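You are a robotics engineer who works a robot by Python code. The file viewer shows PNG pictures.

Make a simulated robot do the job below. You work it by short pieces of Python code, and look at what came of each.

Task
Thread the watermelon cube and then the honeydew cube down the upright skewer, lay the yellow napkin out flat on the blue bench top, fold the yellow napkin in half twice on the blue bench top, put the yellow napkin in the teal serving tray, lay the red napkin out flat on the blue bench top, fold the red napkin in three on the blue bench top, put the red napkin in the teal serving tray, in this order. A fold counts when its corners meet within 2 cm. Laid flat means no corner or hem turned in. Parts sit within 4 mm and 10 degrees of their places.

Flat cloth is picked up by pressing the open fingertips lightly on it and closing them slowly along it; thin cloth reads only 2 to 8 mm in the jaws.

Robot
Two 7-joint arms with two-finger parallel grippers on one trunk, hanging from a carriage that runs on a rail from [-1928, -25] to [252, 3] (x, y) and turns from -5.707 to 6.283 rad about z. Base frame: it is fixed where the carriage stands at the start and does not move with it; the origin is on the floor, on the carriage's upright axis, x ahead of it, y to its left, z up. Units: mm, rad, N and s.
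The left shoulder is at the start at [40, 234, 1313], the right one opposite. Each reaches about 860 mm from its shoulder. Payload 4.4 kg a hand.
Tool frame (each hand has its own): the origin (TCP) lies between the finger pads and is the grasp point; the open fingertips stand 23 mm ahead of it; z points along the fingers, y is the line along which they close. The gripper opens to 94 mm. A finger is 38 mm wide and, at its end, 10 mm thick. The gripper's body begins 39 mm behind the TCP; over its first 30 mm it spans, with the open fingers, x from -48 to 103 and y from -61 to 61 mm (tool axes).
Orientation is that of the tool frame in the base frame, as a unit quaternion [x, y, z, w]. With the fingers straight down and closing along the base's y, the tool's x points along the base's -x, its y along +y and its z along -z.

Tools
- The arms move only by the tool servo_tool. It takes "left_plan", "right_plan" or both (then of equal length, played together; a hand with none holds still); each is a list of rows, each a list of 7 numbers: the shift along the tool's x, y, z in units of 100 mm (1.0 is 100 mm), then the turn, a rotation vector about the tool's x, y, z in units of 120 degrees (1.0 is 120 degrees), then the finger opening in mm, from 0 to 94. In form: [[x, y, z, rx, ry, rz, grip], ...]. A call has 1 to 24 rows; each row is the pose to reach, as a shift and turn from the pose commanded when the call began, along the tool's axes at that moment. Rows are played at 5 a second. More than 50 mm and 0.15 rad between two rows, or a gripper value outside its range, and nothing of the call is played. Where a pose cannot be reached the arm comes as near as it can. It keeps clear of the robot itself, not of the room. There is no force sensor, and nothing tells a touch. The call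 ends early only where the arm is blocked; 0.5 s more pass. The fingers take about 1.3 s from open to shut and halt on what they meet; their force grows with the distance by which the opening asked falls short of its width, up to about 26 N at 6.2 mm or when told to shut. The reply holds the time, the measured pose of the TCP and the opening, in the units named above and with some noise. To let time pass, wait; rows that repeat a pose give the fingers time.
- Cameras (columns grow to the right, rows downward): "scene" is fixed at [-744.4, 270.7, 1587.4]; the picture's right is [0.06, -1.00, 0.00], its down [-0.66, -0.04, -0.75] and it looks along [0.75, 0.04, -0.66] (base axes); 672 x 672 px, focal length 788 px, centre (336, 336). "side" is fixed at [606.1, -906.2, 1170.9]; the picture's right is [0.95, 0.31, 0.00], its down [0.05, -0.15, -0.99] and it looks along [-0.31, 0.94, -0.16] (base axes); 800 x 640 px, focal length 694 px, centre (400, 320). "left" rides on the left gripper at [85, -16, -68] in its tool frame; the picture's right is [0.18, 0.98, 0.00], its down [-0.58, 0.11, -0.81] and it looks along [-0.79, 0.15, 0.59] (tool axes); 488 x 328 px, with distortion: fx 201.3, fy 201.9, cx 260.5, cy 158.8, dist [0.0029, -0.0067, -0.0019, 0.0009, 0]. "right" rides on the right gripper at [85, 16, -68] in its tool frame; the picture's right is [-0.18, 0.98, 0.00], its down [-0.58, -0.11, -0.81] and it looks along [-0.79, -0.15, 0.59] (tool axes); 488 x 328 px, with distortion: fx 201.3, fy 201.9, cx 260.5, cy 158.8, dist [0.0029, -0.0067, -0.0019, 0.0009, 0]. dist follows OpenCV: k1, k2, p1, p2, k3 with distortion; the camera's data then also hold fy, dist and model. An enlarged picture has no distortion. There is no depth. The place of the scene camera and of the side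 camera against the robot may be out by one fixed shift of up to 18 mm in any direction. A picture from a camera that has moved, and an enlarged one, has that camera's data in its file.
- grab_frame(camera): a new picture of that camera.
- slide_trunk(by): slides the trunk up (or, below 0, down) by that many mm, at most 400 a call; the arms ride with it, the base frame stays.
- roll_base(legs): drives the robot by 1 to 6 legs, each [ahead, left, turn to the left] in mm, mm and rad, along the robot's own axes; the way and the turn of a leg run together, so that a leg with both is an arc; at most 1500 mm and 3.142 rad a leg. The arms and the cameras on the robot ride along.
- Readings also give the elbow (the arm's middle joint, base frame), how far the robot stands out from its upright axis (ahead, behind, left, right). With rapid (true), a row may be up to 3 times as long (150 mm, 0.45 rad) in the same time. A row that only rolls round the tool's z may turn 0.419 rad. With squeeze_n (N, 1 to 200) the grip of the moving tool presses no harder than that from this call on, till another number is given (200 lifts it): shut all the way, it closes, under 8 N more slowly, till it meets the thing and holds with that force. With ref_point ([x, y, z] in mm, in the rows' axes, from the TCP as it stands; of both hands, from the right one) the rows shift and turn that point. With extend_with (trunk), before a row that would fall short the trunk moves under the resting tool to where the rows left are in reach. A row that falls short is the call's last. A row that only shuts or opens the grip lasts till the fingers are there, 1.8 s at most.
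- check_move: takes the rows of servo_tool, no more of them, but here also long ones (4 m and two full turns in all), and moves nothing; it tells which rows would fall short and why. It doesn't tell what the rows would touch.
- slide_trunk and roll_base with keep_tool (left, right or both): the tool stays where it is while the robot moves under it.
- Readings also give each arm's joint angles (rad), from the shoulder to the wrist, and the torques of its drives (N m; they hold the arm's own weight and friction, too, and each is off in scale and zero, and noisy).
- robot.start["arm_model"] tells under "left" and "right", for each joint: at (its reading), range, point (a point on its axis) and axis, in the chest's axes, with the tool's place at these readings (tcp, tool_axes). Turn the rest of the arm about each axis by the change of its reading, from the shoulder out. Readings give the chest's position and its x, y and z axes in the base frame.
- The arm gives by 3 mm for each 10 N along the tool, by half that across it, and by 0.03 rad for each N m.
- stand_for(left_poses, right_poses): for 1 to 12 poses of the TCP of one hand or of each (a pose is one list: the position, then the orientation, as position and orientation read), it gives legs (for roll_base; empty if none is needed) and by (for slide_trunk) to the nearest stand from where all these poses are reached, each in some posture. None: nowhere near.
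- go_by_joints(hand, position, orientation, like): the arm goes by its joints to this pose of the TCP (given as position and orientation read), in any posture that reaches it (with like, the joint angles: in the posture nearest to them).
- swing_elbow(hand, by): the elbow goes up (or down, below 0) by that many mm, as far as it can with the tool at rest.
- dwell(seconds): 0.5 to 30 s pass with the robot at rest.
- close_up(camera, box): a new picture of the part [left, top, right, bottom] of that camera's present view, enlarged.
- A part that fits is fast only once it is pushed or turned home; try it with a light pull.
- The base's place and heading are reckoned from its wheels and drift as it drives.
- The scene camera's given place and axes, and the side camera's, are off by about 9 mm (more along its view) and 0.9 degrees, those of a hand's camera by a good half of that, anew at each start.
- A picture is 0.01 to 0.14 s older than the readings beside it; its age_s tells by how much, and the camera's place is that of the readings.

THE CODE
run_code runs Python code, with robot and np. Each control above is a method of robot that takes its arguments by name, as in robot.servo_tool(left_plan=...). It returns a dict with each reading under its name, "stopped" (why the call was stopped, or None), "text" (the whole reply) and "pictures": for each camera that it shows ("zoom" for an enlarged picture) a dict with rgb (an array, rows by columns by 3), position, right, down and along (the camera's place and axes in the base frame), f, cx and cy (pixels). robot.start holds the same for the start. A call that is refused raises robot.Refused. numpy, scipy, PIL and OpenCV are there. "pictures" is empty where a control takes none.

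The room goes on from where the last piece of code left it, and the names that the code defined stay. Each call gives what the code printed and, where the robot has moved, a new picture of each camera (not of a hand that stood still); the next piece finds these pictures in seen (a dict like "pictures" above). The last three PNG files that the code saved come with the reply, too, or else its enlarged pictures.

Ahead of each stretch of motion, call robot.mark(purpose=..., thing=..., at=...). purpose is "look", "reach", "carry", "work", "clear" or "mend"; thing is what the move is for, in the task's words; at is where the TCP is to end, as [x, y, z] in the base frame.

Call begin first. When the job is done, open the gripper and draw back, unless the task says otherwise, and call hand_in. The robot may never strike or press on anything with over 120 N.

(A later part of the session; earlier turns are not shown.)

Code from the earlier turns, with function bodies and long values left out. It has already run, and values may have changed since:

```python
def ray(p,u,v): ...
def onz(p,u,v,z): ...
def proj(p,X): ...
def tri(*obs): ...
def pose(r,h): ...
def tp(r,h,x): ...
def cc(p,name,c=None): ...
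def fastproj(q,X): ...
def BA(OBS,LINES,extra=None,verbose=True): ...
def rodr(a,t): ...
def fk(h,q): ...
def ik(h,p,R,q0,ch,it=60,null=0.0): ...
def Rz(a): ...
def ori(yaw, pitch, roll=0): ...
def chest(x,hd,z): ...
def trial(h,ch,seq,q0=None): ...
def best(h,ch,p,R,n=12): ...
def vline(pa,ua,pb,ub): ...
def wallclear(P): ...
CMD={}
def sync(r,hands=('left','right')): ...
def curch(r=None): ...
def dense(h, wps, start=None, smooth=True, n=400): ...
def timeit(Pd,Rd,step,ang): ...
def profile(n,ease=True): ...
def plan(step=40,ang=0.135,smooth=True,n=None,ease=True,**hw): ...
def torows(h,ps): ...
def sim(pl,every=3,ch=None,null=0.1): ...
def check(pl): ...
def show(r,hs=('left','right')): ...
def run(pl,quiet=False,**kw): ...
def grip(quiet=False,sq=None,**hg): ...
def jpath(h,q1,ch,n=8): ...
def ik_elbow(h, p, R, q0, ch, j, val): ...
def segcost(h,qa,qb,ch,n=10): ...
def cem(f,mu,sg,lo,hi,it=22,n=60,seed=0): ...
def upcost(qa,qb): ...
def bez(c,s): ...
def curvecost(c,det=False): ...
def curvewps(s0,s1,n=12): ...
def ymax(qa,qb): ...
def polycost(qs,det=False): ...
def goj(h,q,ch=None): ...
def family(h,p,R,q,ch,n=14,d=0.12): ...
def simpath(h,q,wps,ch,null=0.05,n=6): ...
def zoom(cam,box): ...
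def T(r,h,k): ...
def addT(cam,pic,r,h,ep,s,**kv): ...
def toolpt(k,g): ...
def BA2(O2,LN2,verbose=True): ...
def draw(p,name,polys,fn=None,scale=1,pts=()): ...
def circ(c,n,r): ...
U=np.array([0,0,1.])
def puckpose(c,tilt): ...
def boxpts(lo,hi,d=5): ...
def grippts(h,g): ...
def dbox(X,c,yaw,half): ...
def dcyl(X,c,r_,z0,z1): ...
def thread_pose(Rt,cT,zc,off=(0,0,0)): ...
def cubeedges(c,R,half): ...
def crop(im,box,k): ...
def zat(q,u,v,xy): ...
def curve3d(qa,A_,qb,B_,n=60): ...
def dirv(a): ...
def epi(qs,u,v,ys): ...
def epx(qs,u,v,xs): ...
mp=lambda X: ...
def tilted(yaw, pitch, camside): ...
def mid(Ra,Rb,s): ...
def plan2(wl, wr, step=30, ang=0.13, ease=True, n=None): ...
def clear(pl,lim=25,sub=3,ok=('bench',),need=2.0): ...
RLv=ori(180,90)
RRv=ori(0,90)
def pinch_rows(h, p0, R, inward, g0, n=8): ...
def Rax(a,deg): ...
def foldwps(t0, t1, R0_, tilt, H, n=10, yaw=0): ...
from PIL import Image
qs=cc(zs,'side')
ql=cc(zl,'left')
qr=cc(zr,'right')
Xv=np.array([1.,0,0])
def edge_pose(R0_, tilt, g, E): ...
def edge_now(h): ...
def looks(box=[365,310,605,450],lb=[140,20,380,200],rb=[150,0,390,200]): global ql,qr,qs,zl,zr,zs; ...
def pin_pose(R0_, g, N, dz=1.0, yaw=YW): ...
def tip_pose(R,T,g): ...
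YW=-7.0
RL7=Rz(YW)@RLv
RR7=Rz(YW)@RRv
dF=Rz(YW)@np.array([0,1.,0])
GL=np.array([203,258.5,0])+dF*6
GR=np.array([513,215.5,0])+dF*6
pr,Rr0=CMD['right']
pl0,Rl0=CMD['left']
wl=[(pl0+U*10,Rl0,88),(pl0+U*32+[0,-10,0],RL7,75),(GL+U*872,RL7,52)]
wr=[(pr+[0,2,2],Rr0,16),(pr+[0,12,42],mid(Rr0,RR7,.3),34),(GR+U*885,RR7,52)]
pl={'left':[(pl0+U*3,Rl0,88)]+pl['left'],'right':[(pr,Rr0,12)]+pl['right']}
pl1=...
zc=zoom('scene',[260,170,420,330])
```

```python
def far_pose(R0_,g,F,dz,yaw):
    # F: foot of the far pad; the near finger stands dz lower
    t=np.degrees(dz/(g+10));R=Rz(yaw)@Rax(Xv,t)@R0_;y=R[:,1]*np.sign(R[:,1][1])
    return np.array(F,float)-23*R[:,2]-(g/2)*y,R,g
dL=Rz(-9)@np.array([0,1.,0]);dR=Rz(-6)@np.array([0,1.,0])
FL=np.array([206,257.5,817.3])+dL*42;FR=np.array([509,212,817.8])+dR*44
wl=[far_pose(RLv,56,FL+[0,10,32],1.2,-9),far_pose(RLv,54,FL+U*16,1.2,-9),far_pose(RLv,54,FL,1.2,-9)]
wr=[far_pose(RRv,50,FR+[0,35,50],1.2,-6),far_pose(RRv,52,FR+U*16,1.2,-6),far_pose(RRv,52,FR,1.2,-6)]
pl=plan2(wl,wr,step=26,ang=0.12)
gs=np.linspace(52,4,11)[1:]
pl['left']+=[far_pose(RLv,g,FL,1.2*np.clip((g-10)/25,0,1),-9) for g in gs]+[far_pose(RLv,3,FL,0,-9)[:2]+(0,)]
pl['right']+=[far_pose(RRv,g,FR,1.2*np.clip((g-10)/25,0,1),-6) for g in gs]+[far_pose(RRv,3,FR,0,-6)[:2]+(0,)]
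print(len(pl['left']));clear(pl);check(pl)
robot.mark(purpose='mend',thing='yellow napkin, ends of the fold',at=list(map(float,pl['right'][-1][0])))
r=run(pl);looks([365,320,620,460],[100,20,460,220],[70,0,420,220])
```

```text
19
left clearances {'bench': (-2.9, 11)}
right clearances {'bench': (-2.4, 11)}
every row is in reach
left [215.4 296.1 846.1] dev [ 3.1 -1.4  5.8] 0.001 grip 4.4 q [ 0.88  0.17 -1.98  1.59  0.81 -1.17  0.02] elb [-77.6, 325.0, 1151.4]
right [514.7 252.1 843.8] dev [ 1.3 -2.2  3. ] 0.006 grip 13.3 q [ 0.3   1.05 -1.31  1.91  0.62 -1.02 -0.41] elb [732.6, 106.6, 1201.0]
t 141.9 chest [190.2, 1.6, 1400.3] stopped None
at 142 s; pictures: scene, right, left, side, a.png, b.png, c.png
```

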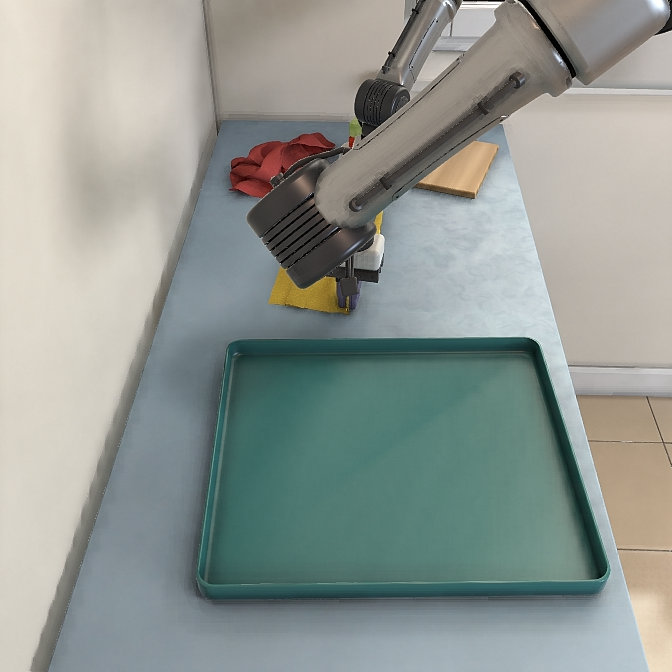

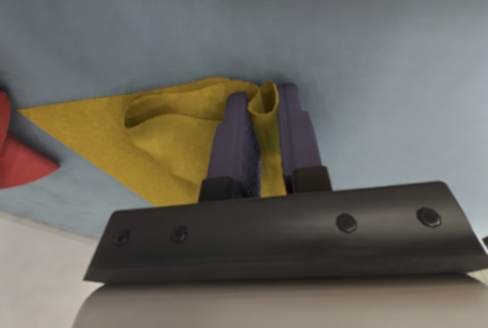

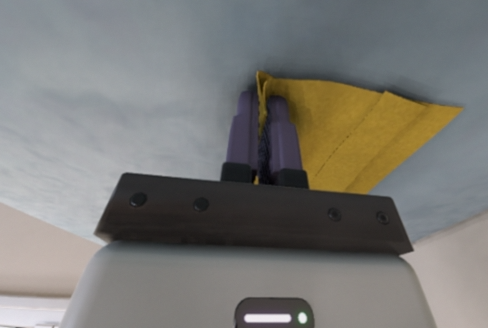

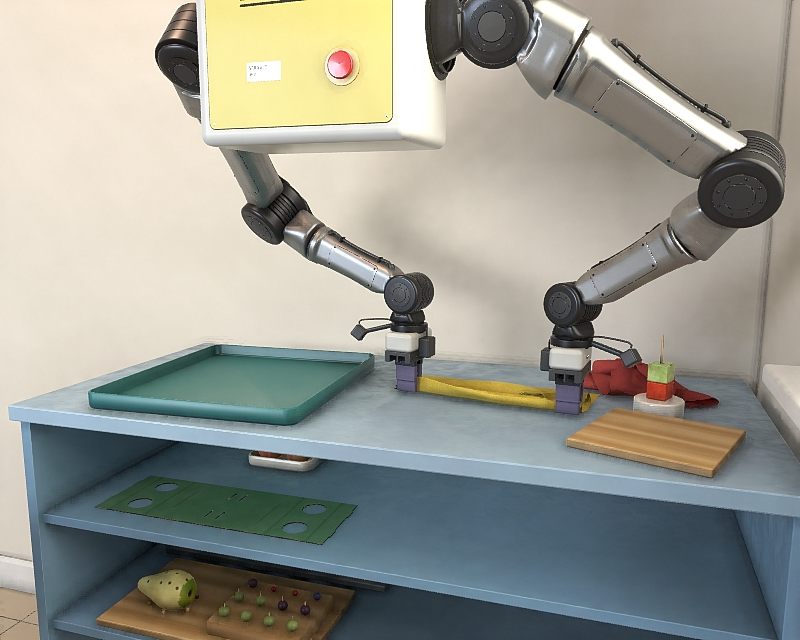

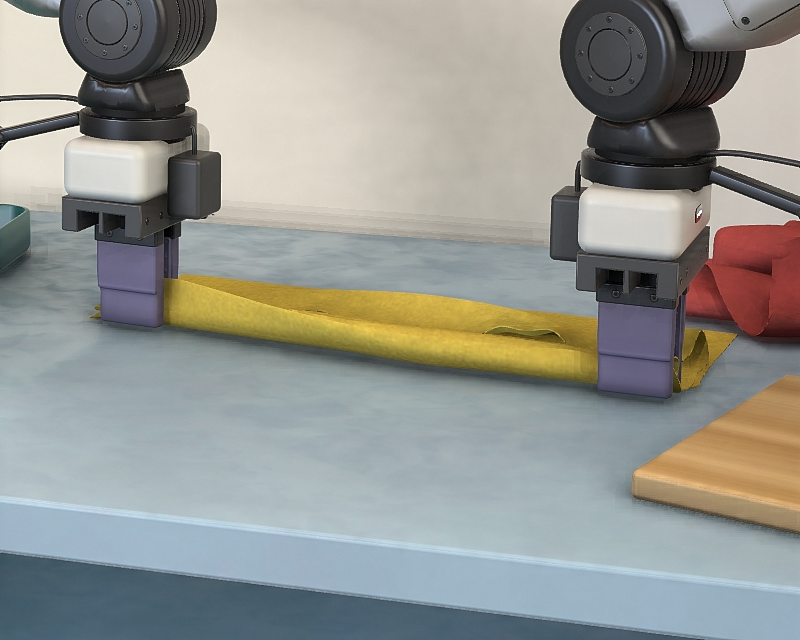

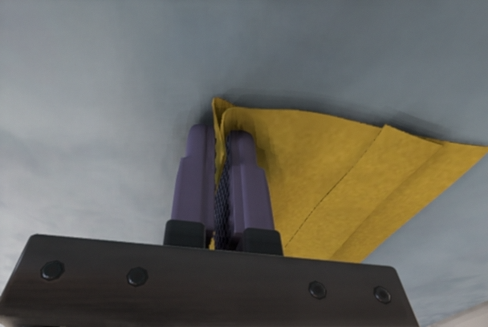

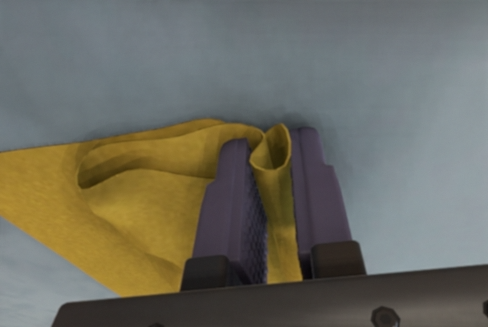

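```python
r=grip(right=0);looks([365,320,620,460],[200,50,330,140],[200,50,330,140])
```

```text
right [514.8 252.2 843.8] dev [ 1.4 -2.1  3. ] 0.008 grip 13.3 q [ 0.3   1.05 -1.31  1.91  0.62 -1.02 -0.41] elb [732.6, 106.6, 1201.0]
t 142.2 chest [190.1, 1.6, 1400.3] stopped None
at 142 s; pictures: scene, side, a.png, b.png, c.png
```

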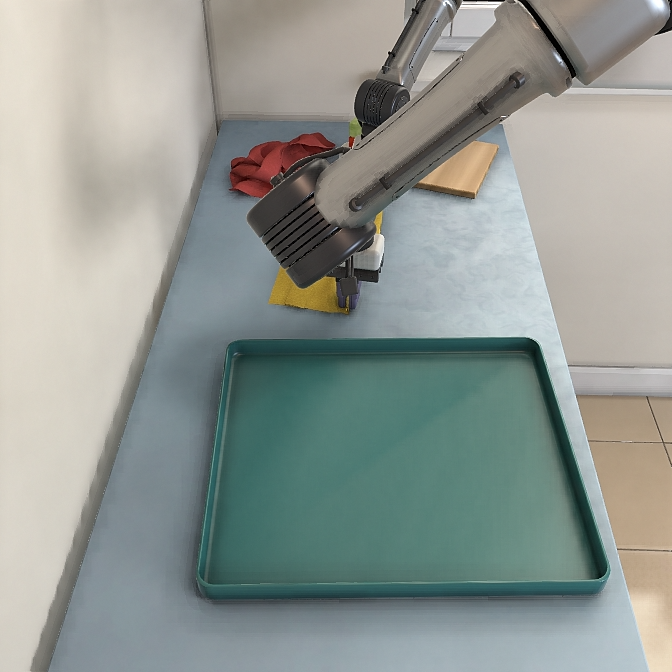

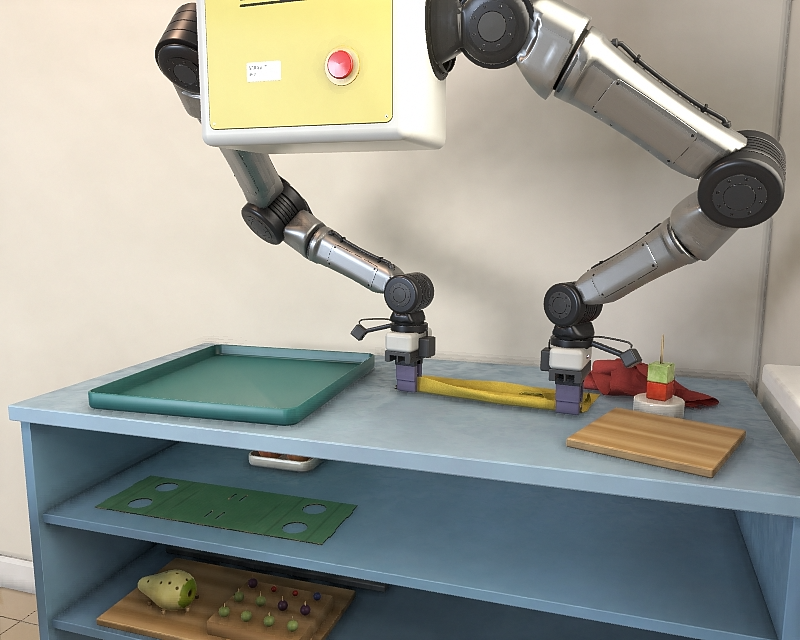

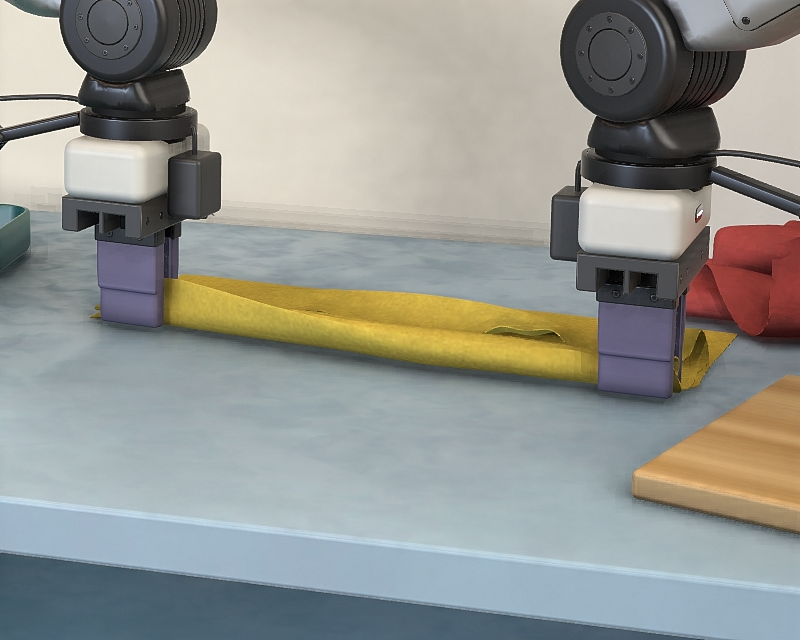

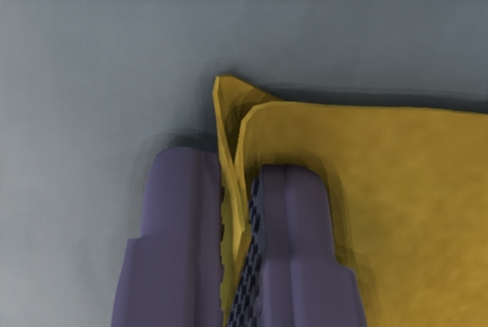

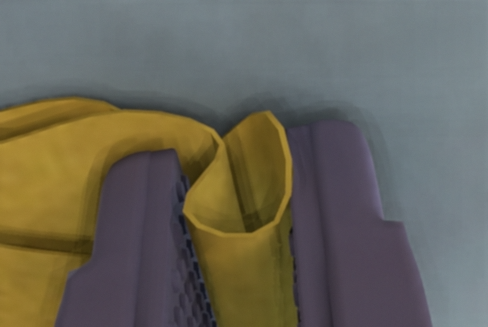

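```python
pL,RL_=CMD['left'];pR,RR_=CMD['right']
wl=[(pL+[0,5,22],RL_,0),(np.array([200,352,925.]),mid(RL_,RLv,.5),0),(np.array([180,425,997.]),RLv,0)]
wr=[(pR+[0,5,22],RR_,0),(np.array([500,326,925.]),mid(RR_,RRv,.5),0),(np.array([482,425,997.]),RRv,0)]
pl=plan2(wl,wr,step=22);print(len(pl['left']));clear(pl);check(pl)
robot.mark(purpose='mend',thing='yellow napkin, hang to free the hem',at=list(map(float,wr[-1][0])))
r=run(pl);looks([365,270,620,440],[60,0,460,220],[60,0,460,220])
```

```text
13
left clearances {'bench': (2.1, 1)}
right clearances {'bench': (2.6, 1)}
every row is in reach
left [179.1 424.  998.8] dev [-0.9 -1.   1.8] 0.003 grip 2.3 q [ 1.16  0.32 -1.77  1.73  1.12 -1.33 -0.06] elb [-131.3, 377.7, 1253.6]
right [483.4 425.8 994.8] dev [ 1.4  0.8 -2.2] 0.004 grip 13.0 q [ 0.72  0.95 -1.19  1.9   1.02 -1.41 -0.68] elb [713.4, 205.1, 1226.4]
t 145.2 chest [189.8, 1.8, 1400.8] stopped None
at 145 s; pictures: scene, right, left, side, a.png, b.png, c.png
```

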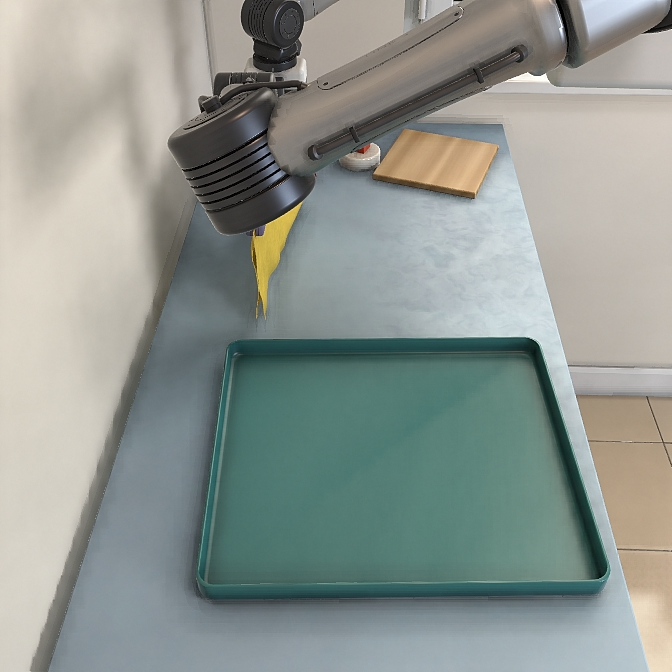

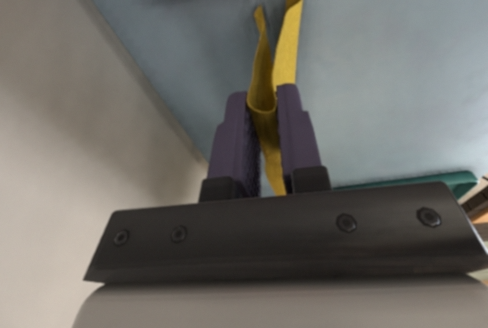

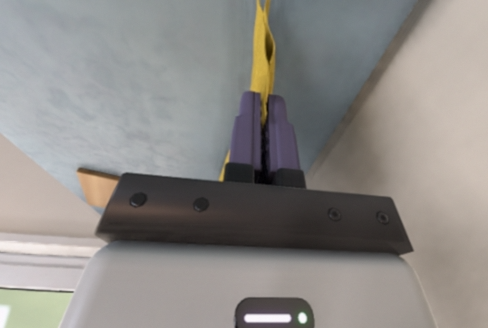

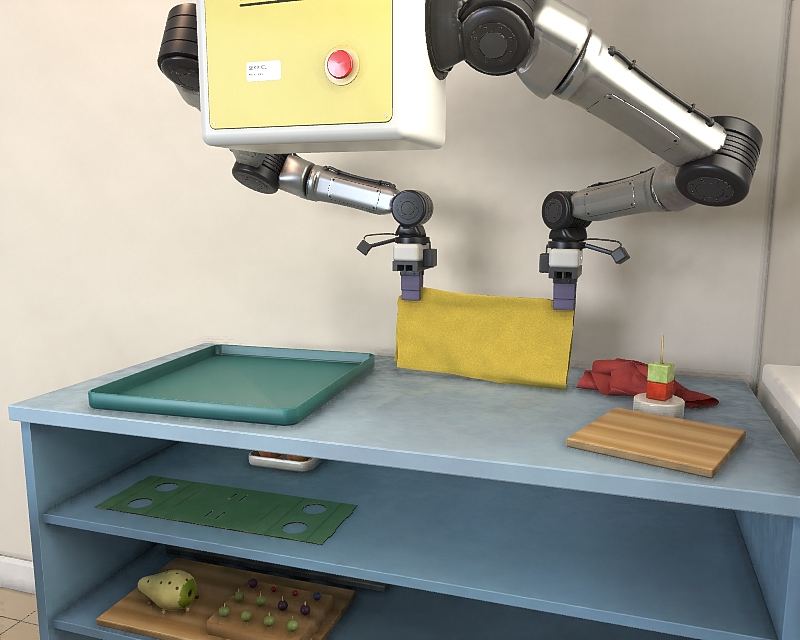

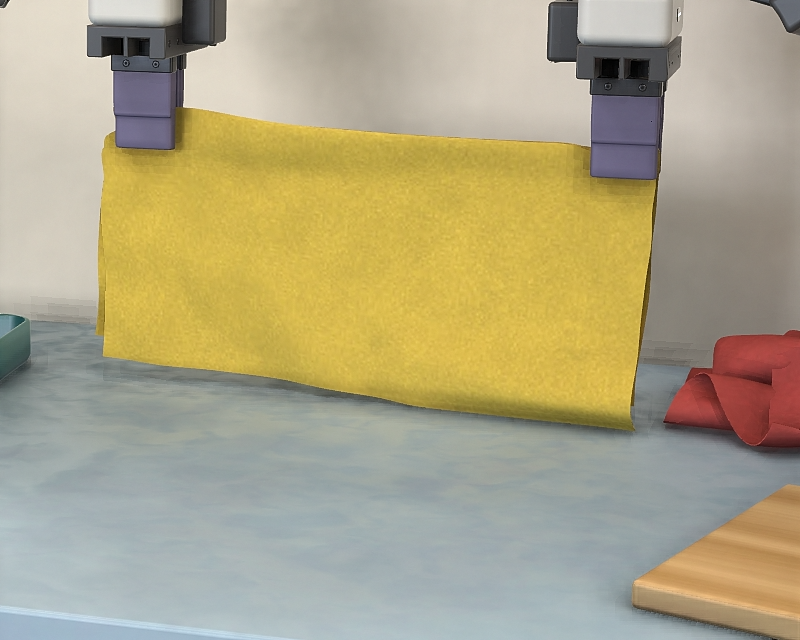

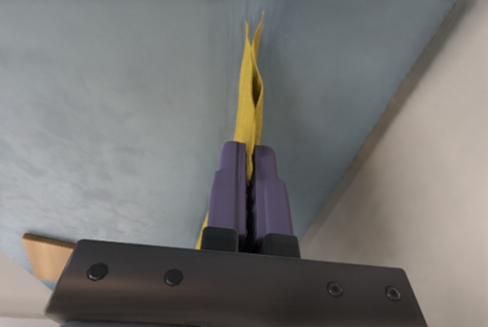

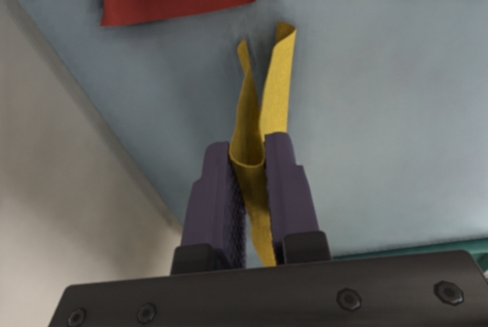

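```python
za=zoom('side',[545,345,595,400]);zb=zoom('right',[225,0,330,70]);zc=zoom('scene',[230,190,330,330])
for z,n in[(za,'a'),(zb,'b'),(zc,'c')]: Image.fromarray(z['rgb']).save(f'/tmp/{n}.png')
print('L B',tri((qs,104,357),(ql,247,20)),'L T',tri((qs,96,335),(ql,264,11)))
```

```text
L B (array([149.9, 420.7, 833.4]), array([0.6, 0.6])) L T (array([140.2, 431.4, 845.3]), array([1., 1.]))
at 147 s; pictures: a.png, b.png, c.png
```

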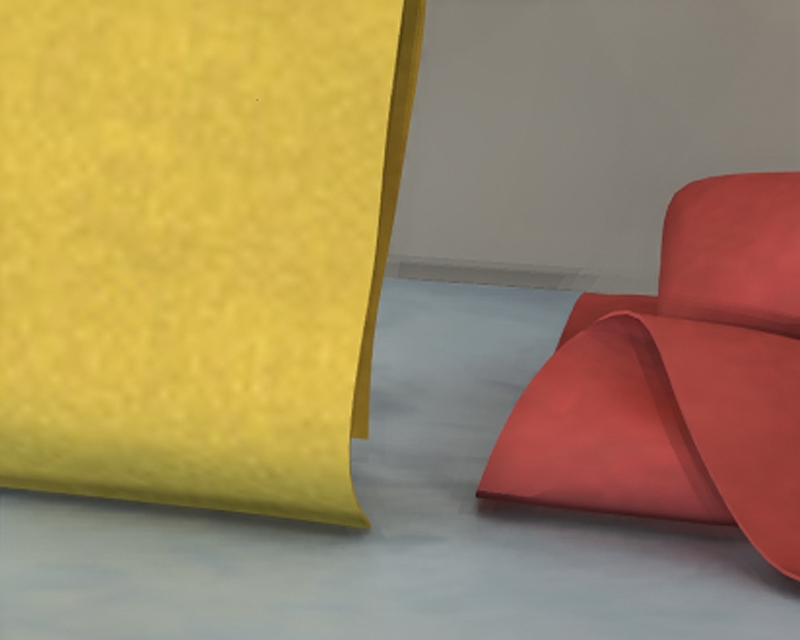

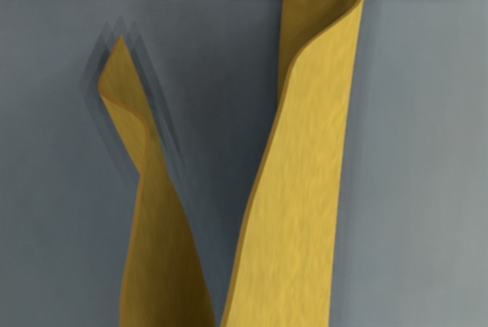

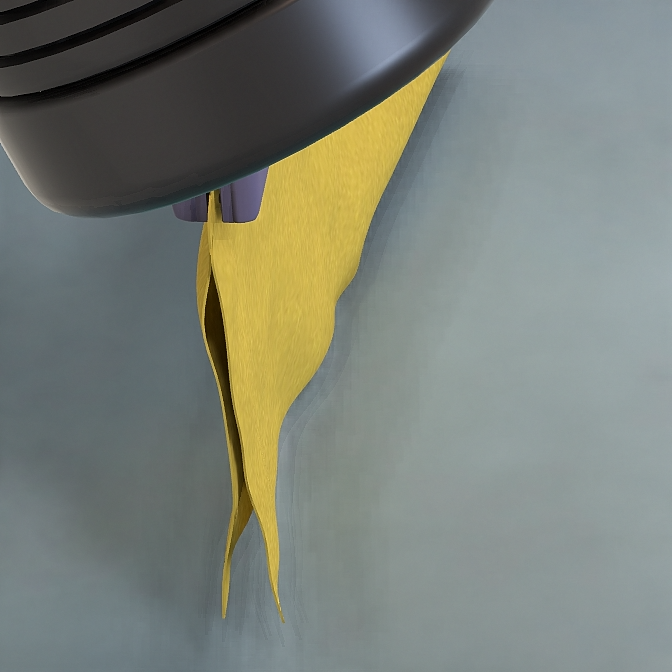

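```python
qa=cc(za,'side');qb=cc(zb,'right');qc=cc(zc,'scene')
print('R T',tri((qa,369,438),(qb,122,37)))
print('R B',tri((qa,371,527),(qr,278,23)))
print('L B',tri((qs,104,357),(qc,284,623)),'L T',tri((qs,96,335),(qc,224,617)))
zb=zoom('right',[215,0,335,140]);Image.fromarray(zb['rgb']).save('/tmp/b.png')
za=zoom('side',[385,275,445,380]);Image.fromarray(za['rgb']).save('/tmp/a.png')
zc=zoom('left',[200,0,330,140]);Image.fromarray(zc['rgb']).save('/tmp/c.png')
```

```text
R T (array([492.6, 434.9, 826.1]), array([1.5, 1.5]))
R B (array([496.2, 398.8, 820.3]), array([1.9, 1.9]))
L B (array([152.2, 412.4, 834.2]), array([1.7, 1.7])) L T (array([141.1, 428.8, 845. ]), array([1.5, 1.5]))
at 147 s; pictures: b.png, a.png, c.png
```

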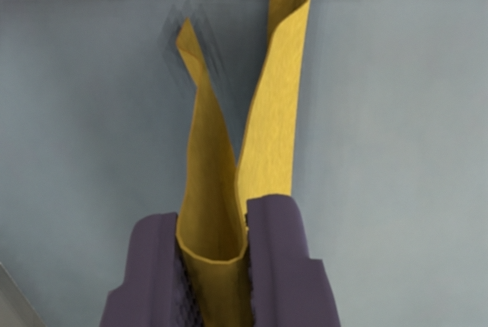

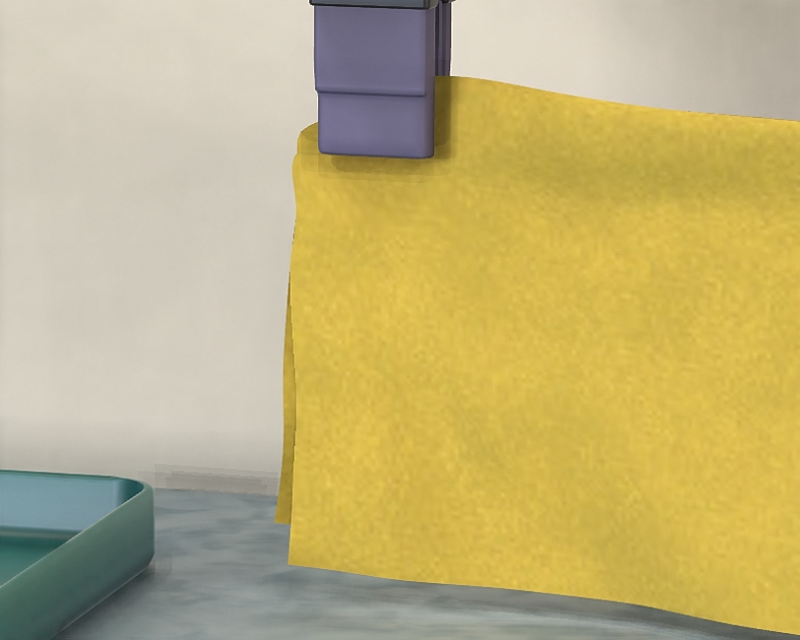

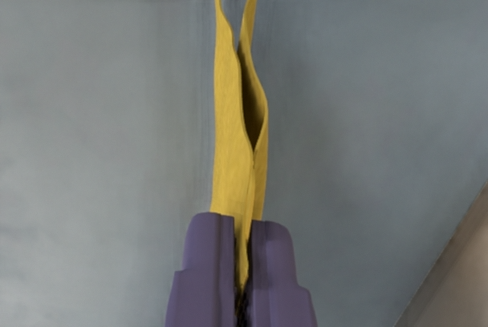

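```python
def fw(R0_,t): return Rax(Xv,t)@R0_
wl=[tip_pose(RLv,[181,408,964],0),tip_pose(fw(RLv,3),[182,393,951],0),tip_pose(fw(RLv,15),[182,340,906],0)]
wr=[tip_pose(RRv,[483,407,973],0),tip_pose(RRv,[484,395,969],0),tip_pose(RRv,[484,343,924],0)]
pl=plan2(wl,wr,step=14);print(len(pl['left']));clear(pl);check(pl)
robot.mark(purpose='work',thing='yellow napkin, lay the fold down',at=list(map(float,wr[-1][0])))
r=run(pl);looks([365,290,620,460],[160,0,460,200],[60,0,360,200])
```

```text
10
left clearances {}
right clearances {}
every row is in reach
left [182.7 334.3 928.4] dev [0.7 0.3 0.2] 0.004 grip 2.3 q [ 1.    0.29 -1.95  1.89  0.59 -1.37  0.31] elb [-121.4, 345.3, 1194.2]
right [484.  344.2 948.2] dev [0.  1.2 1.2] 0.004 grip 13.0 q [ 0.55  1.03 -1.25  2.02  0.86 -1.29 -0.57] elb [730.1, 156.9, 1223.0]
t 149.2 chest [189.8, 1.8, 1401.0] stopped None
at 149 s; pictures: scene, right, left, side, a.png, b.png, c.png
```

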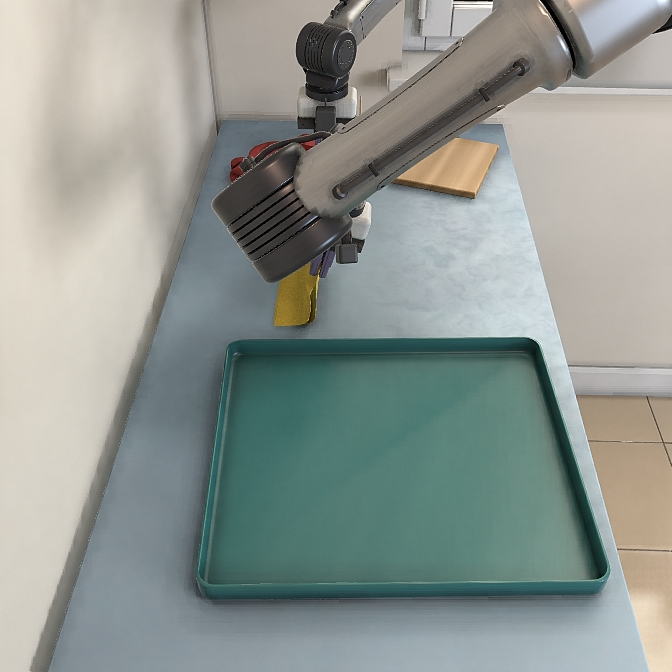

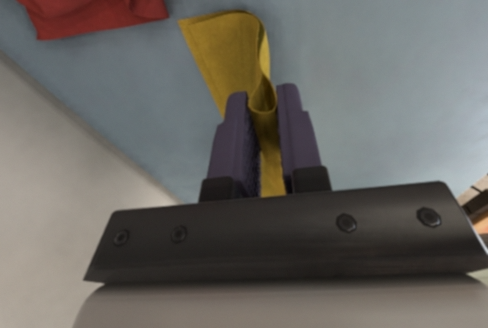

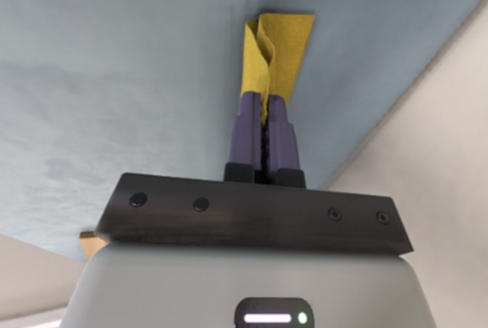

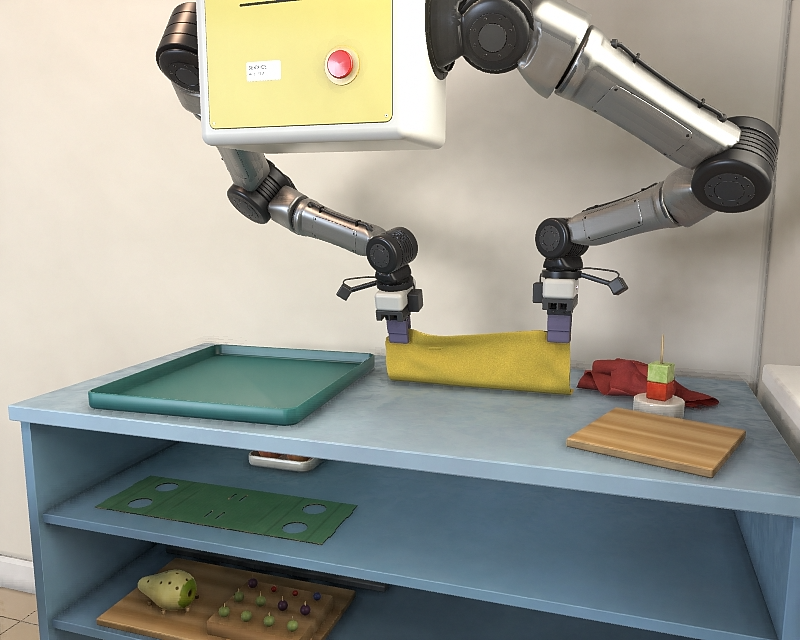

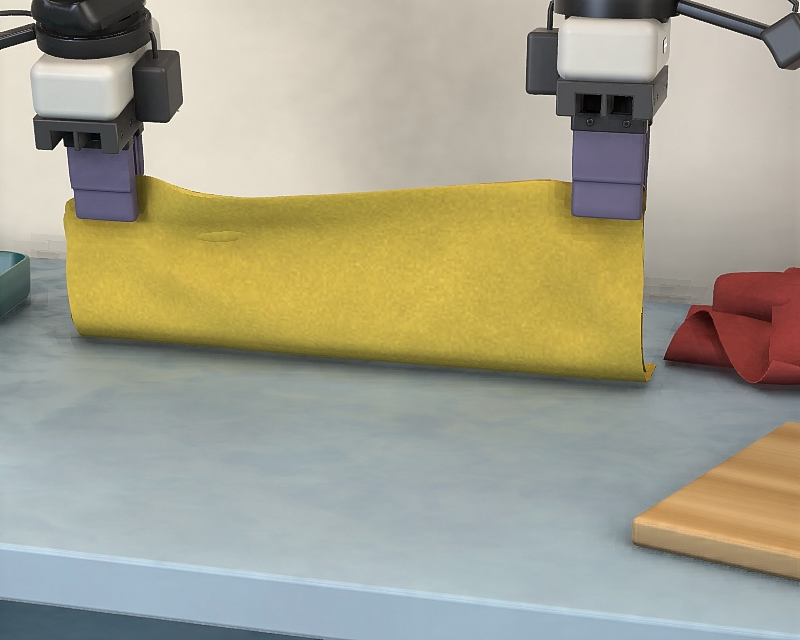

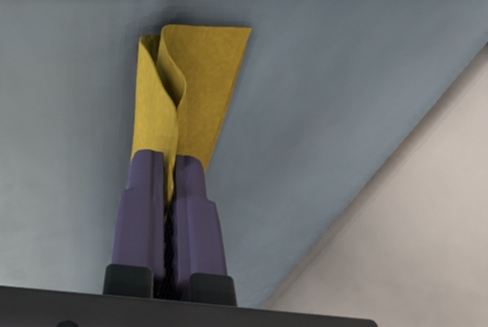

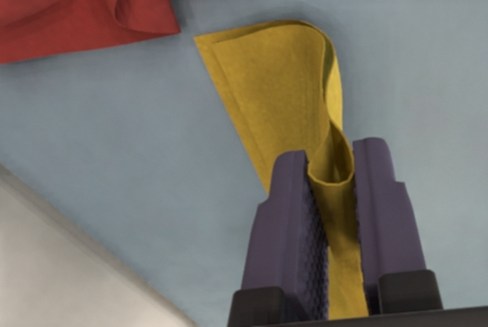

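```python
print('R B',onz(qr,194,37,820.3),'R T',onz(qr,212,43,821.3),'L T',onz(ql,251,28,821.3))
za=zoom('scene',[260,270,335,335]);zb=zoom('left',[235,0,335,70]);zc=zoom('side',[380,320,460,390])
for z,n in[(za,'a'),(zb,'b'),(zc,'c')]: Image.fromarray(z['rgb']).save(f'/tmp/{n}.png')
```

```text
R B [507.4 411.5 820.3] R T [503.3 403.3 821.3] L T [151.2 405.9 821.3]
at 149 s; pictures: a.png, b.png, c.png
```

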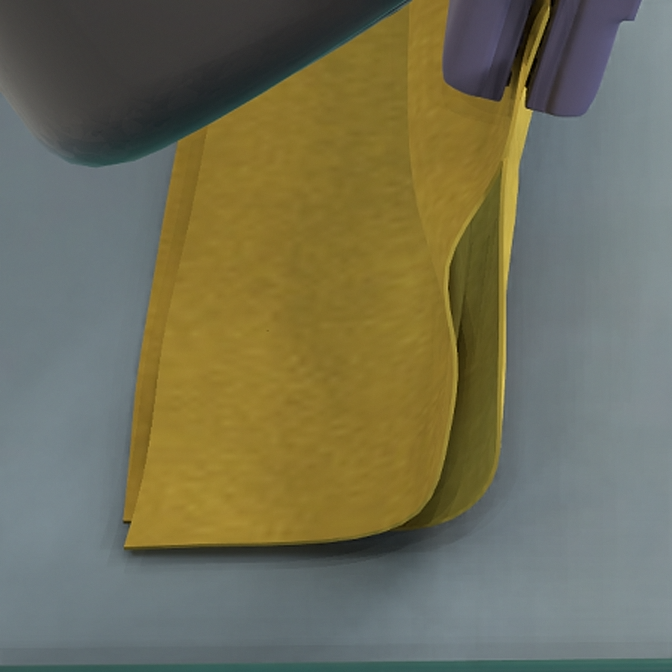

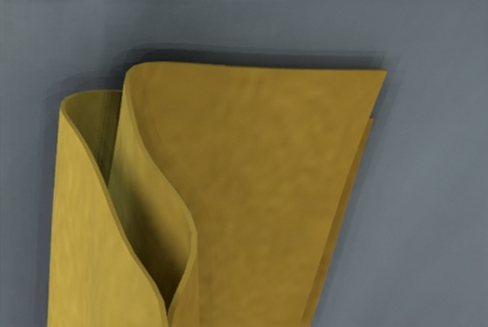

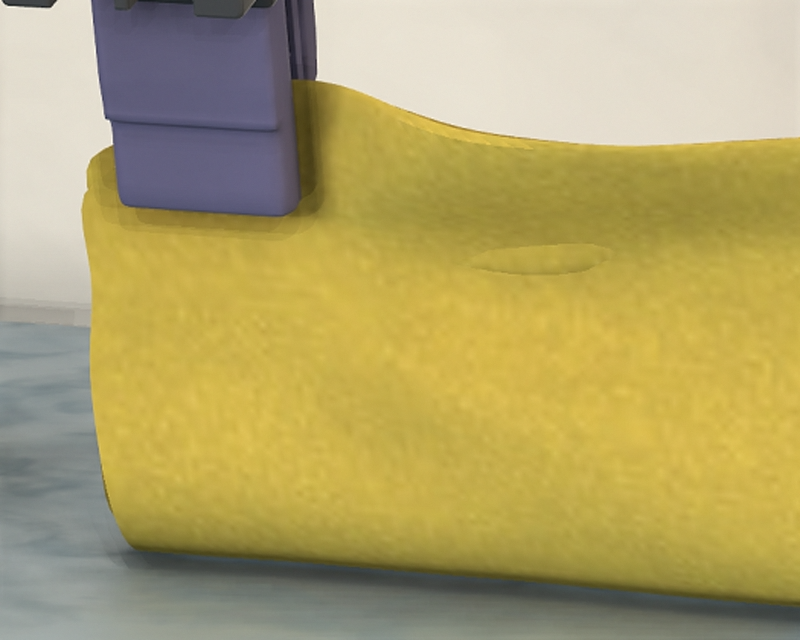

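```python
RLe=fw(RLv,45);RRe=fw(RRv,16)
wl=[tip_pose(fw(RLv,30),[182,311,872],0),tip_pose(RLe,[182,286,840],0)]
wr=[tip_pose(fw(RRv,4),[484,304,881],0),tip_pose(RRe,[484,268,839],0)]
pl=plan2(wl,wr,step=18);print(len(pl['left']))
pL,pR=wl[-1][0],wr[-1][0];zL,zR=RLe[:,2],RRe[:,2]
pl2={'left':[(pL,RLe,10),(pL+[0,-2,1],RLe,18),(pL-8*zL+[0,-4,0],RLe,22),(pL-24*zL+[0,-8,0],RLe,26),(pL-42*zL+[0,-8,6],fw(RLv,40),30),(pL-50*zL+[0,-6,18],fw(RLv,35),34)],
     'right':[(pR,RRe,18),(pR+[0,-3,0],RRe,26),(pR+[0,-8,5],RRe,30),(pR+[0,-10,18],fw(RRv,11),32),(pR+[0,-6,34],fw(RRv,5),34),(pR+[0,2,46],RRv,36)]}
al={h:pl[h]+pl2[h] for h in pl};clear(al);check(al)
r=run(pl,quiet=True)
robot.mark(purpose='clear',thing='yellow napkin',at=list(map(float,pl2['right'][-1][0])))
r=run(pl2);looks([365,320,620,460],[100,0,488,260],[0,0,400,260])
```

```text
9
left clearances {'bench': (8.6, 11)}
right clearances {'bench': (13.7, 11)}
every row is in reach
left [184.  228.6 907.7] dev [ 2.   0.2 -1.9] 0.003 grip 34.1 q [ 0.74  0.21 -2.11  1.98  0.01 -1.74  0.53] elb [-97.3, 285.2, 1117.3]
right [484.1 265.6 908.1] dev [0.1 1.9 1. ] 0.01 grip 39.4 q [ 0.38  1.07 -1.3   2.1   0.67 -1.19 -0.46] elb [737.9, 119.6, 1213.9]
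t 158.4 chest [189.8, 1.7, 1401.1] stopped None
at 158 s; pictures: scene, right, left, side, a.png, b.png, c.png
```

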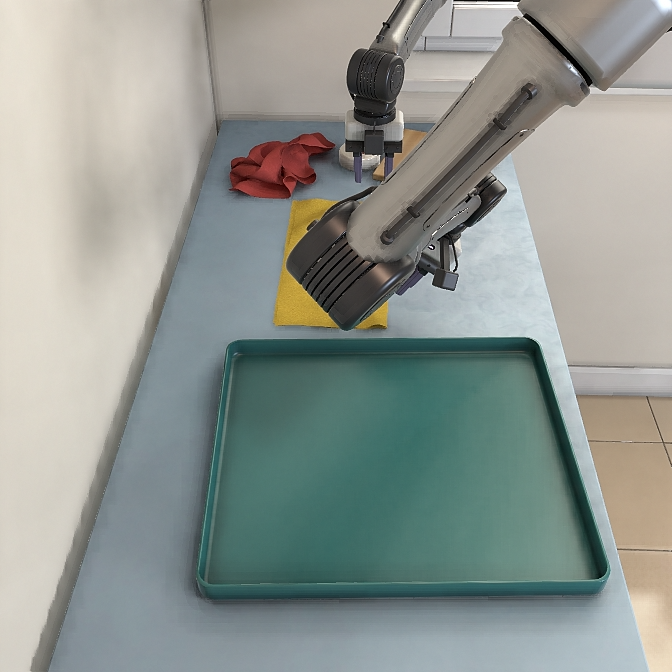

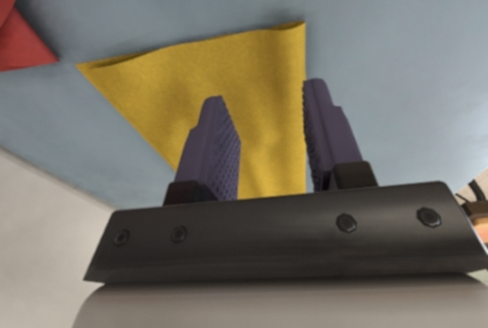

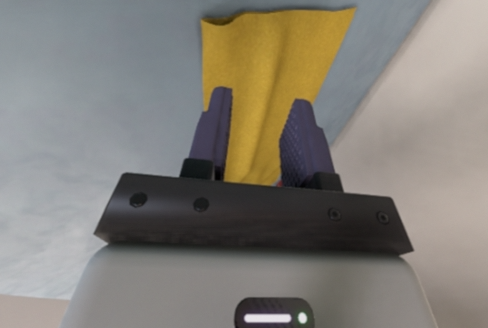

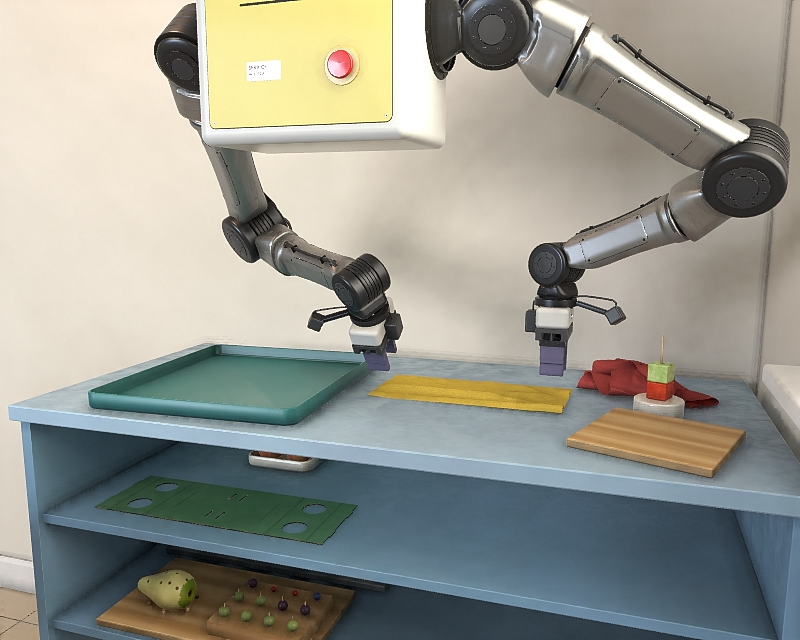

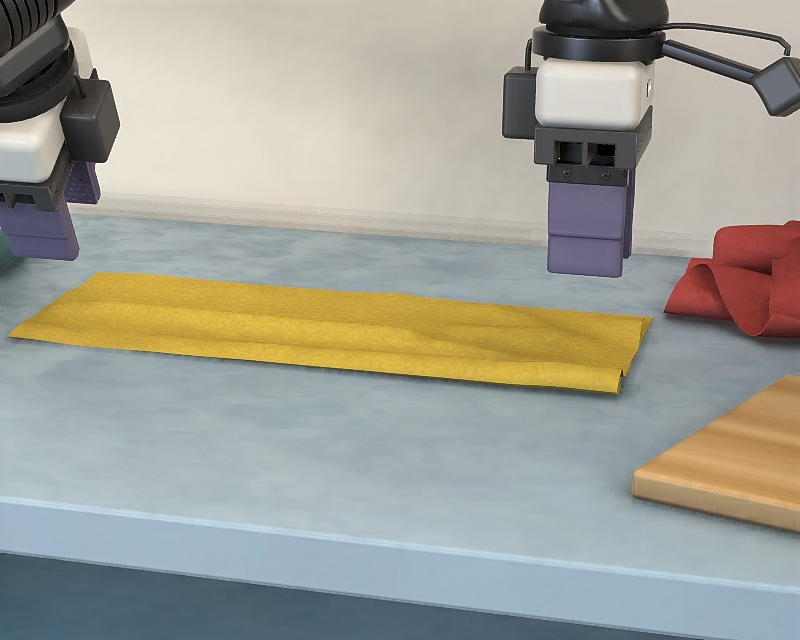

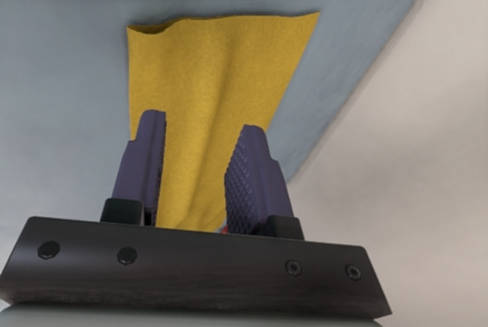

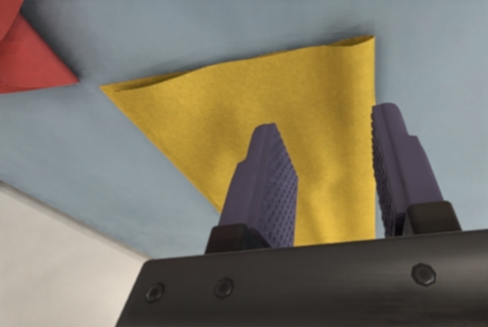

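```python
print('R B',onz(qr,101,86,820.3),'R T',onz(qr,114,92,821.5),'Rfold',onz(qr,374,37,821),onz(qs,618,394,820.3))
print('L T',onz(ql,319,13,821.3),'Lfold',onz(ql,127,26,821),onz(qs,9,336,820.3))
za=zoom('scene',[260,285,400,345]);zb=zoom('left',[310,0,380,50]);zc=zoom('right',[60,40,150,100])
for z,n in[(za,'a'),(zb,'b'),(zc,'c')]: Image.fromarray(z['rgb']).save(f'/tmp/{n}.png')
am=robot.start['arm_model']
print(am['right'] if not isinstance(am['right'],dict) else {k:v for k,v in am['right'].items()})
```

```text
R B [505.4 410.4 820.3] R T [500.7 404.6 821.5] Rfold [500.5 235.2 821. ] [504.1 239.5 820.3]
L T [153.4 403.7 821.3] Lfold [154.2 235.7 821. ] [154.3 238.9 820.3]
{'at': [1.71583, 0.82327, -1.70972, 1.24966, -1.46922, 1.5708, -2.72132], 'range': [[-1.15192, 2.96706], [-0.40143, 2.56563], [-2.56563, 2.56563], [0.03491, 2.51327], [-2.86234, 2.86234], [-2.00713, 2.00713], [-3.00197, 3.00197]], 'point': [[40.0, -161.4, 0.0], [40.0, -234.3, 0.0], [115.6, -316.7, 11.1], [315.0, -487.9, 35.8], [422.8, -473.9, 39.1], [624.9, -383.7, 39.3], [625.0, -383.8, -15.7]], 'axis': [[0.0, -1.0, 0.0], [0.1446, 0.0, -0.9895], [0.6727, -0.7334, 0.0983], [-0.0428, 0.0941, 0.9946], [0.9132, 0.4074, 0.0007], [-0.4074, 0.9132, -0.0019], [0.0015, -0.0015, -1.0]], 'slides': [False, False, False, False, False, False, False], 'tcp': [625.2, -384.0, -122.7], 'tool_axes': [[-1.0, 0.0006, -0.0015], [0.0006, 1.0, -0.0015], [0.0015, -0.0015, -1.0]]}
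at 158 s; pictures: a.png, b.png, c.png
```

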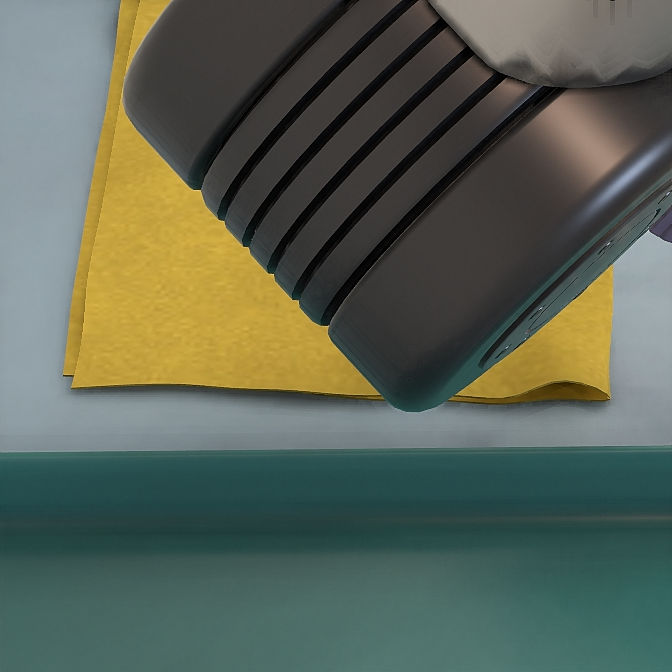

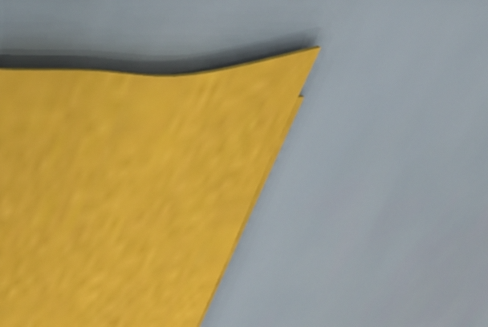

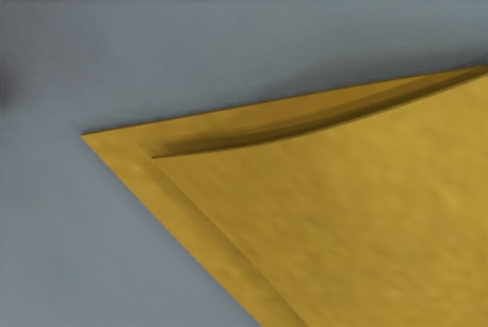

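```python
Yv=np.array([0,1.,0])
RLn=ori(270,90);RRf=ori(90,90)
def tx(R0_,t): return Rax(Yv,-t)@R0_   # fingers lean to +x
print(tx(RLn,30)[:,2])
seqL=[(np.array([270,240,915.]),mid(CMD['left'][1],RLn,.6),50),(np.array([328,248,880.]),RLn,56),(np.array([328,248,841.]),RLn,56),(np.array([360,248,1003.]),RLn,0),(np.array([290,248,930.]),tx(RLn,15),0),(np.array([195,248,857.]),tx(RLn,40),0),(np.array([170,248,900.]),tx(RLn,30),30)]
seqR=[(np.array([410,350,910.]),mid(CMD['right'][1],RRf,.6),50),(np.array([330,394,880.]),RRf,56),(np.array([330,394,841.]),RRf,56),(np.array([362,394,1003.]),RRf,0),(np.array([292,394,930.]),tx(RRf,15),0),(np.array([197,394,857.]),tx(RRf,40),0),(np.array([172,394,900.]),tx(RRf,30),30)]
pl={'left':seqL,'right':seqR};sim(pl,every=1);check(pl)
try: clear(pl)
except Exception as e: print(e)
```

```text
[ 0.5 -0.  -0.9]
left 7 rows
  0 [270. 240. 915.] e0.0 m0.20 [ 0.47  0.07 -1.59  1.76  0.24 -1.81  1.  ] [ -37.1  215.  1066.5]
  1 [328. 248. 880.] e0.0 m0.34 [ 0.31 -0.06 -1.32  1.5   0.29 -1.64  1.34] [  11.5  165.9 1050. ]
  2 [328. 248. 841.] e0.0 m0.33 [ 0.31 -0.08 -1.35  1.37  0.28 -1.52  1.33] [  15.6  163.1 1049.7]
  3 [ 360.  248. 1003.] e0.0 m0.06 [ 0.41 -0.17 -1.3   1.7   0.38 -1.95  1.44] [  51.   196.3 1070.9]
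  4 [290. 248. 930.] e0.0 m0.48 [ 0.31  0.14 -1.28  1.84  0.4  -1.53  1.35] [ -66.1  166.1 1046.3]
  5 [195. 248. 857.] e0.0 m0.71 [ 0.19  0.5  -1.22  1.8   0.7  -0.76  1.02] [-198.4  122.  1067.3]
  6 [170. 248. 900.] e0.0 m0.52 [ 0.21  0.55 -1.2   1.99  0.59 -1.06  1.17] [-213.   127.5 1075.8]
right 7 rows
  0 [410. 350. 910.] e0.0 m0.59 [ 0.67  0.83 -1.46  1.93  0.79 -1.28 -1.34] [ 682.1  210.1 1187.4]
  1 [330. 394. 880.] e0.0 m0.77 [ 0.79  0.58 -1.59  1.69  0.84 -1.24 -1.91] [ 605.8  272.6 1168.9]
  2 [330. 394. 841.] e0.0 m0.85 [ 0.75  0.54 -1.61  1.57  0.82 -1.16 -1.94] [ 591.3  267.4 1153.3]
  3 [ 362.  394. 1003.] e0.0 m0.51 [ 0.94  0.75 -1.52  2.01  0.99 -1.42 -1.86] [ 660.2  276.4 1229.5]
  4 [292. 394. 930.] e0.0 m0.42 [ 0.91  0.42 -1.66  1.72  0.86 -1.59 -1.74] [ 553.   316.3 1182.1]
  5 [197. 394. 857.] e0.0 m0.23 [ 0.84 -0.1  -1.83  1.02  0.83 -1.78 -1.77] [ 361.6  308.8 1146.8]
  6 [172. 394. 900.] e0.0 m0.25 [ 0.9  -0.03 -1.76  1.24  0.88 -1.76 -1.7 ] [ 386.7  327.9 1163.3]
every row is in reach
left clearances {'bench': (-1.0, 3)}
right clearances {'bench': (-1.0, 3)}
at 158 s; pictures: scene, side
```

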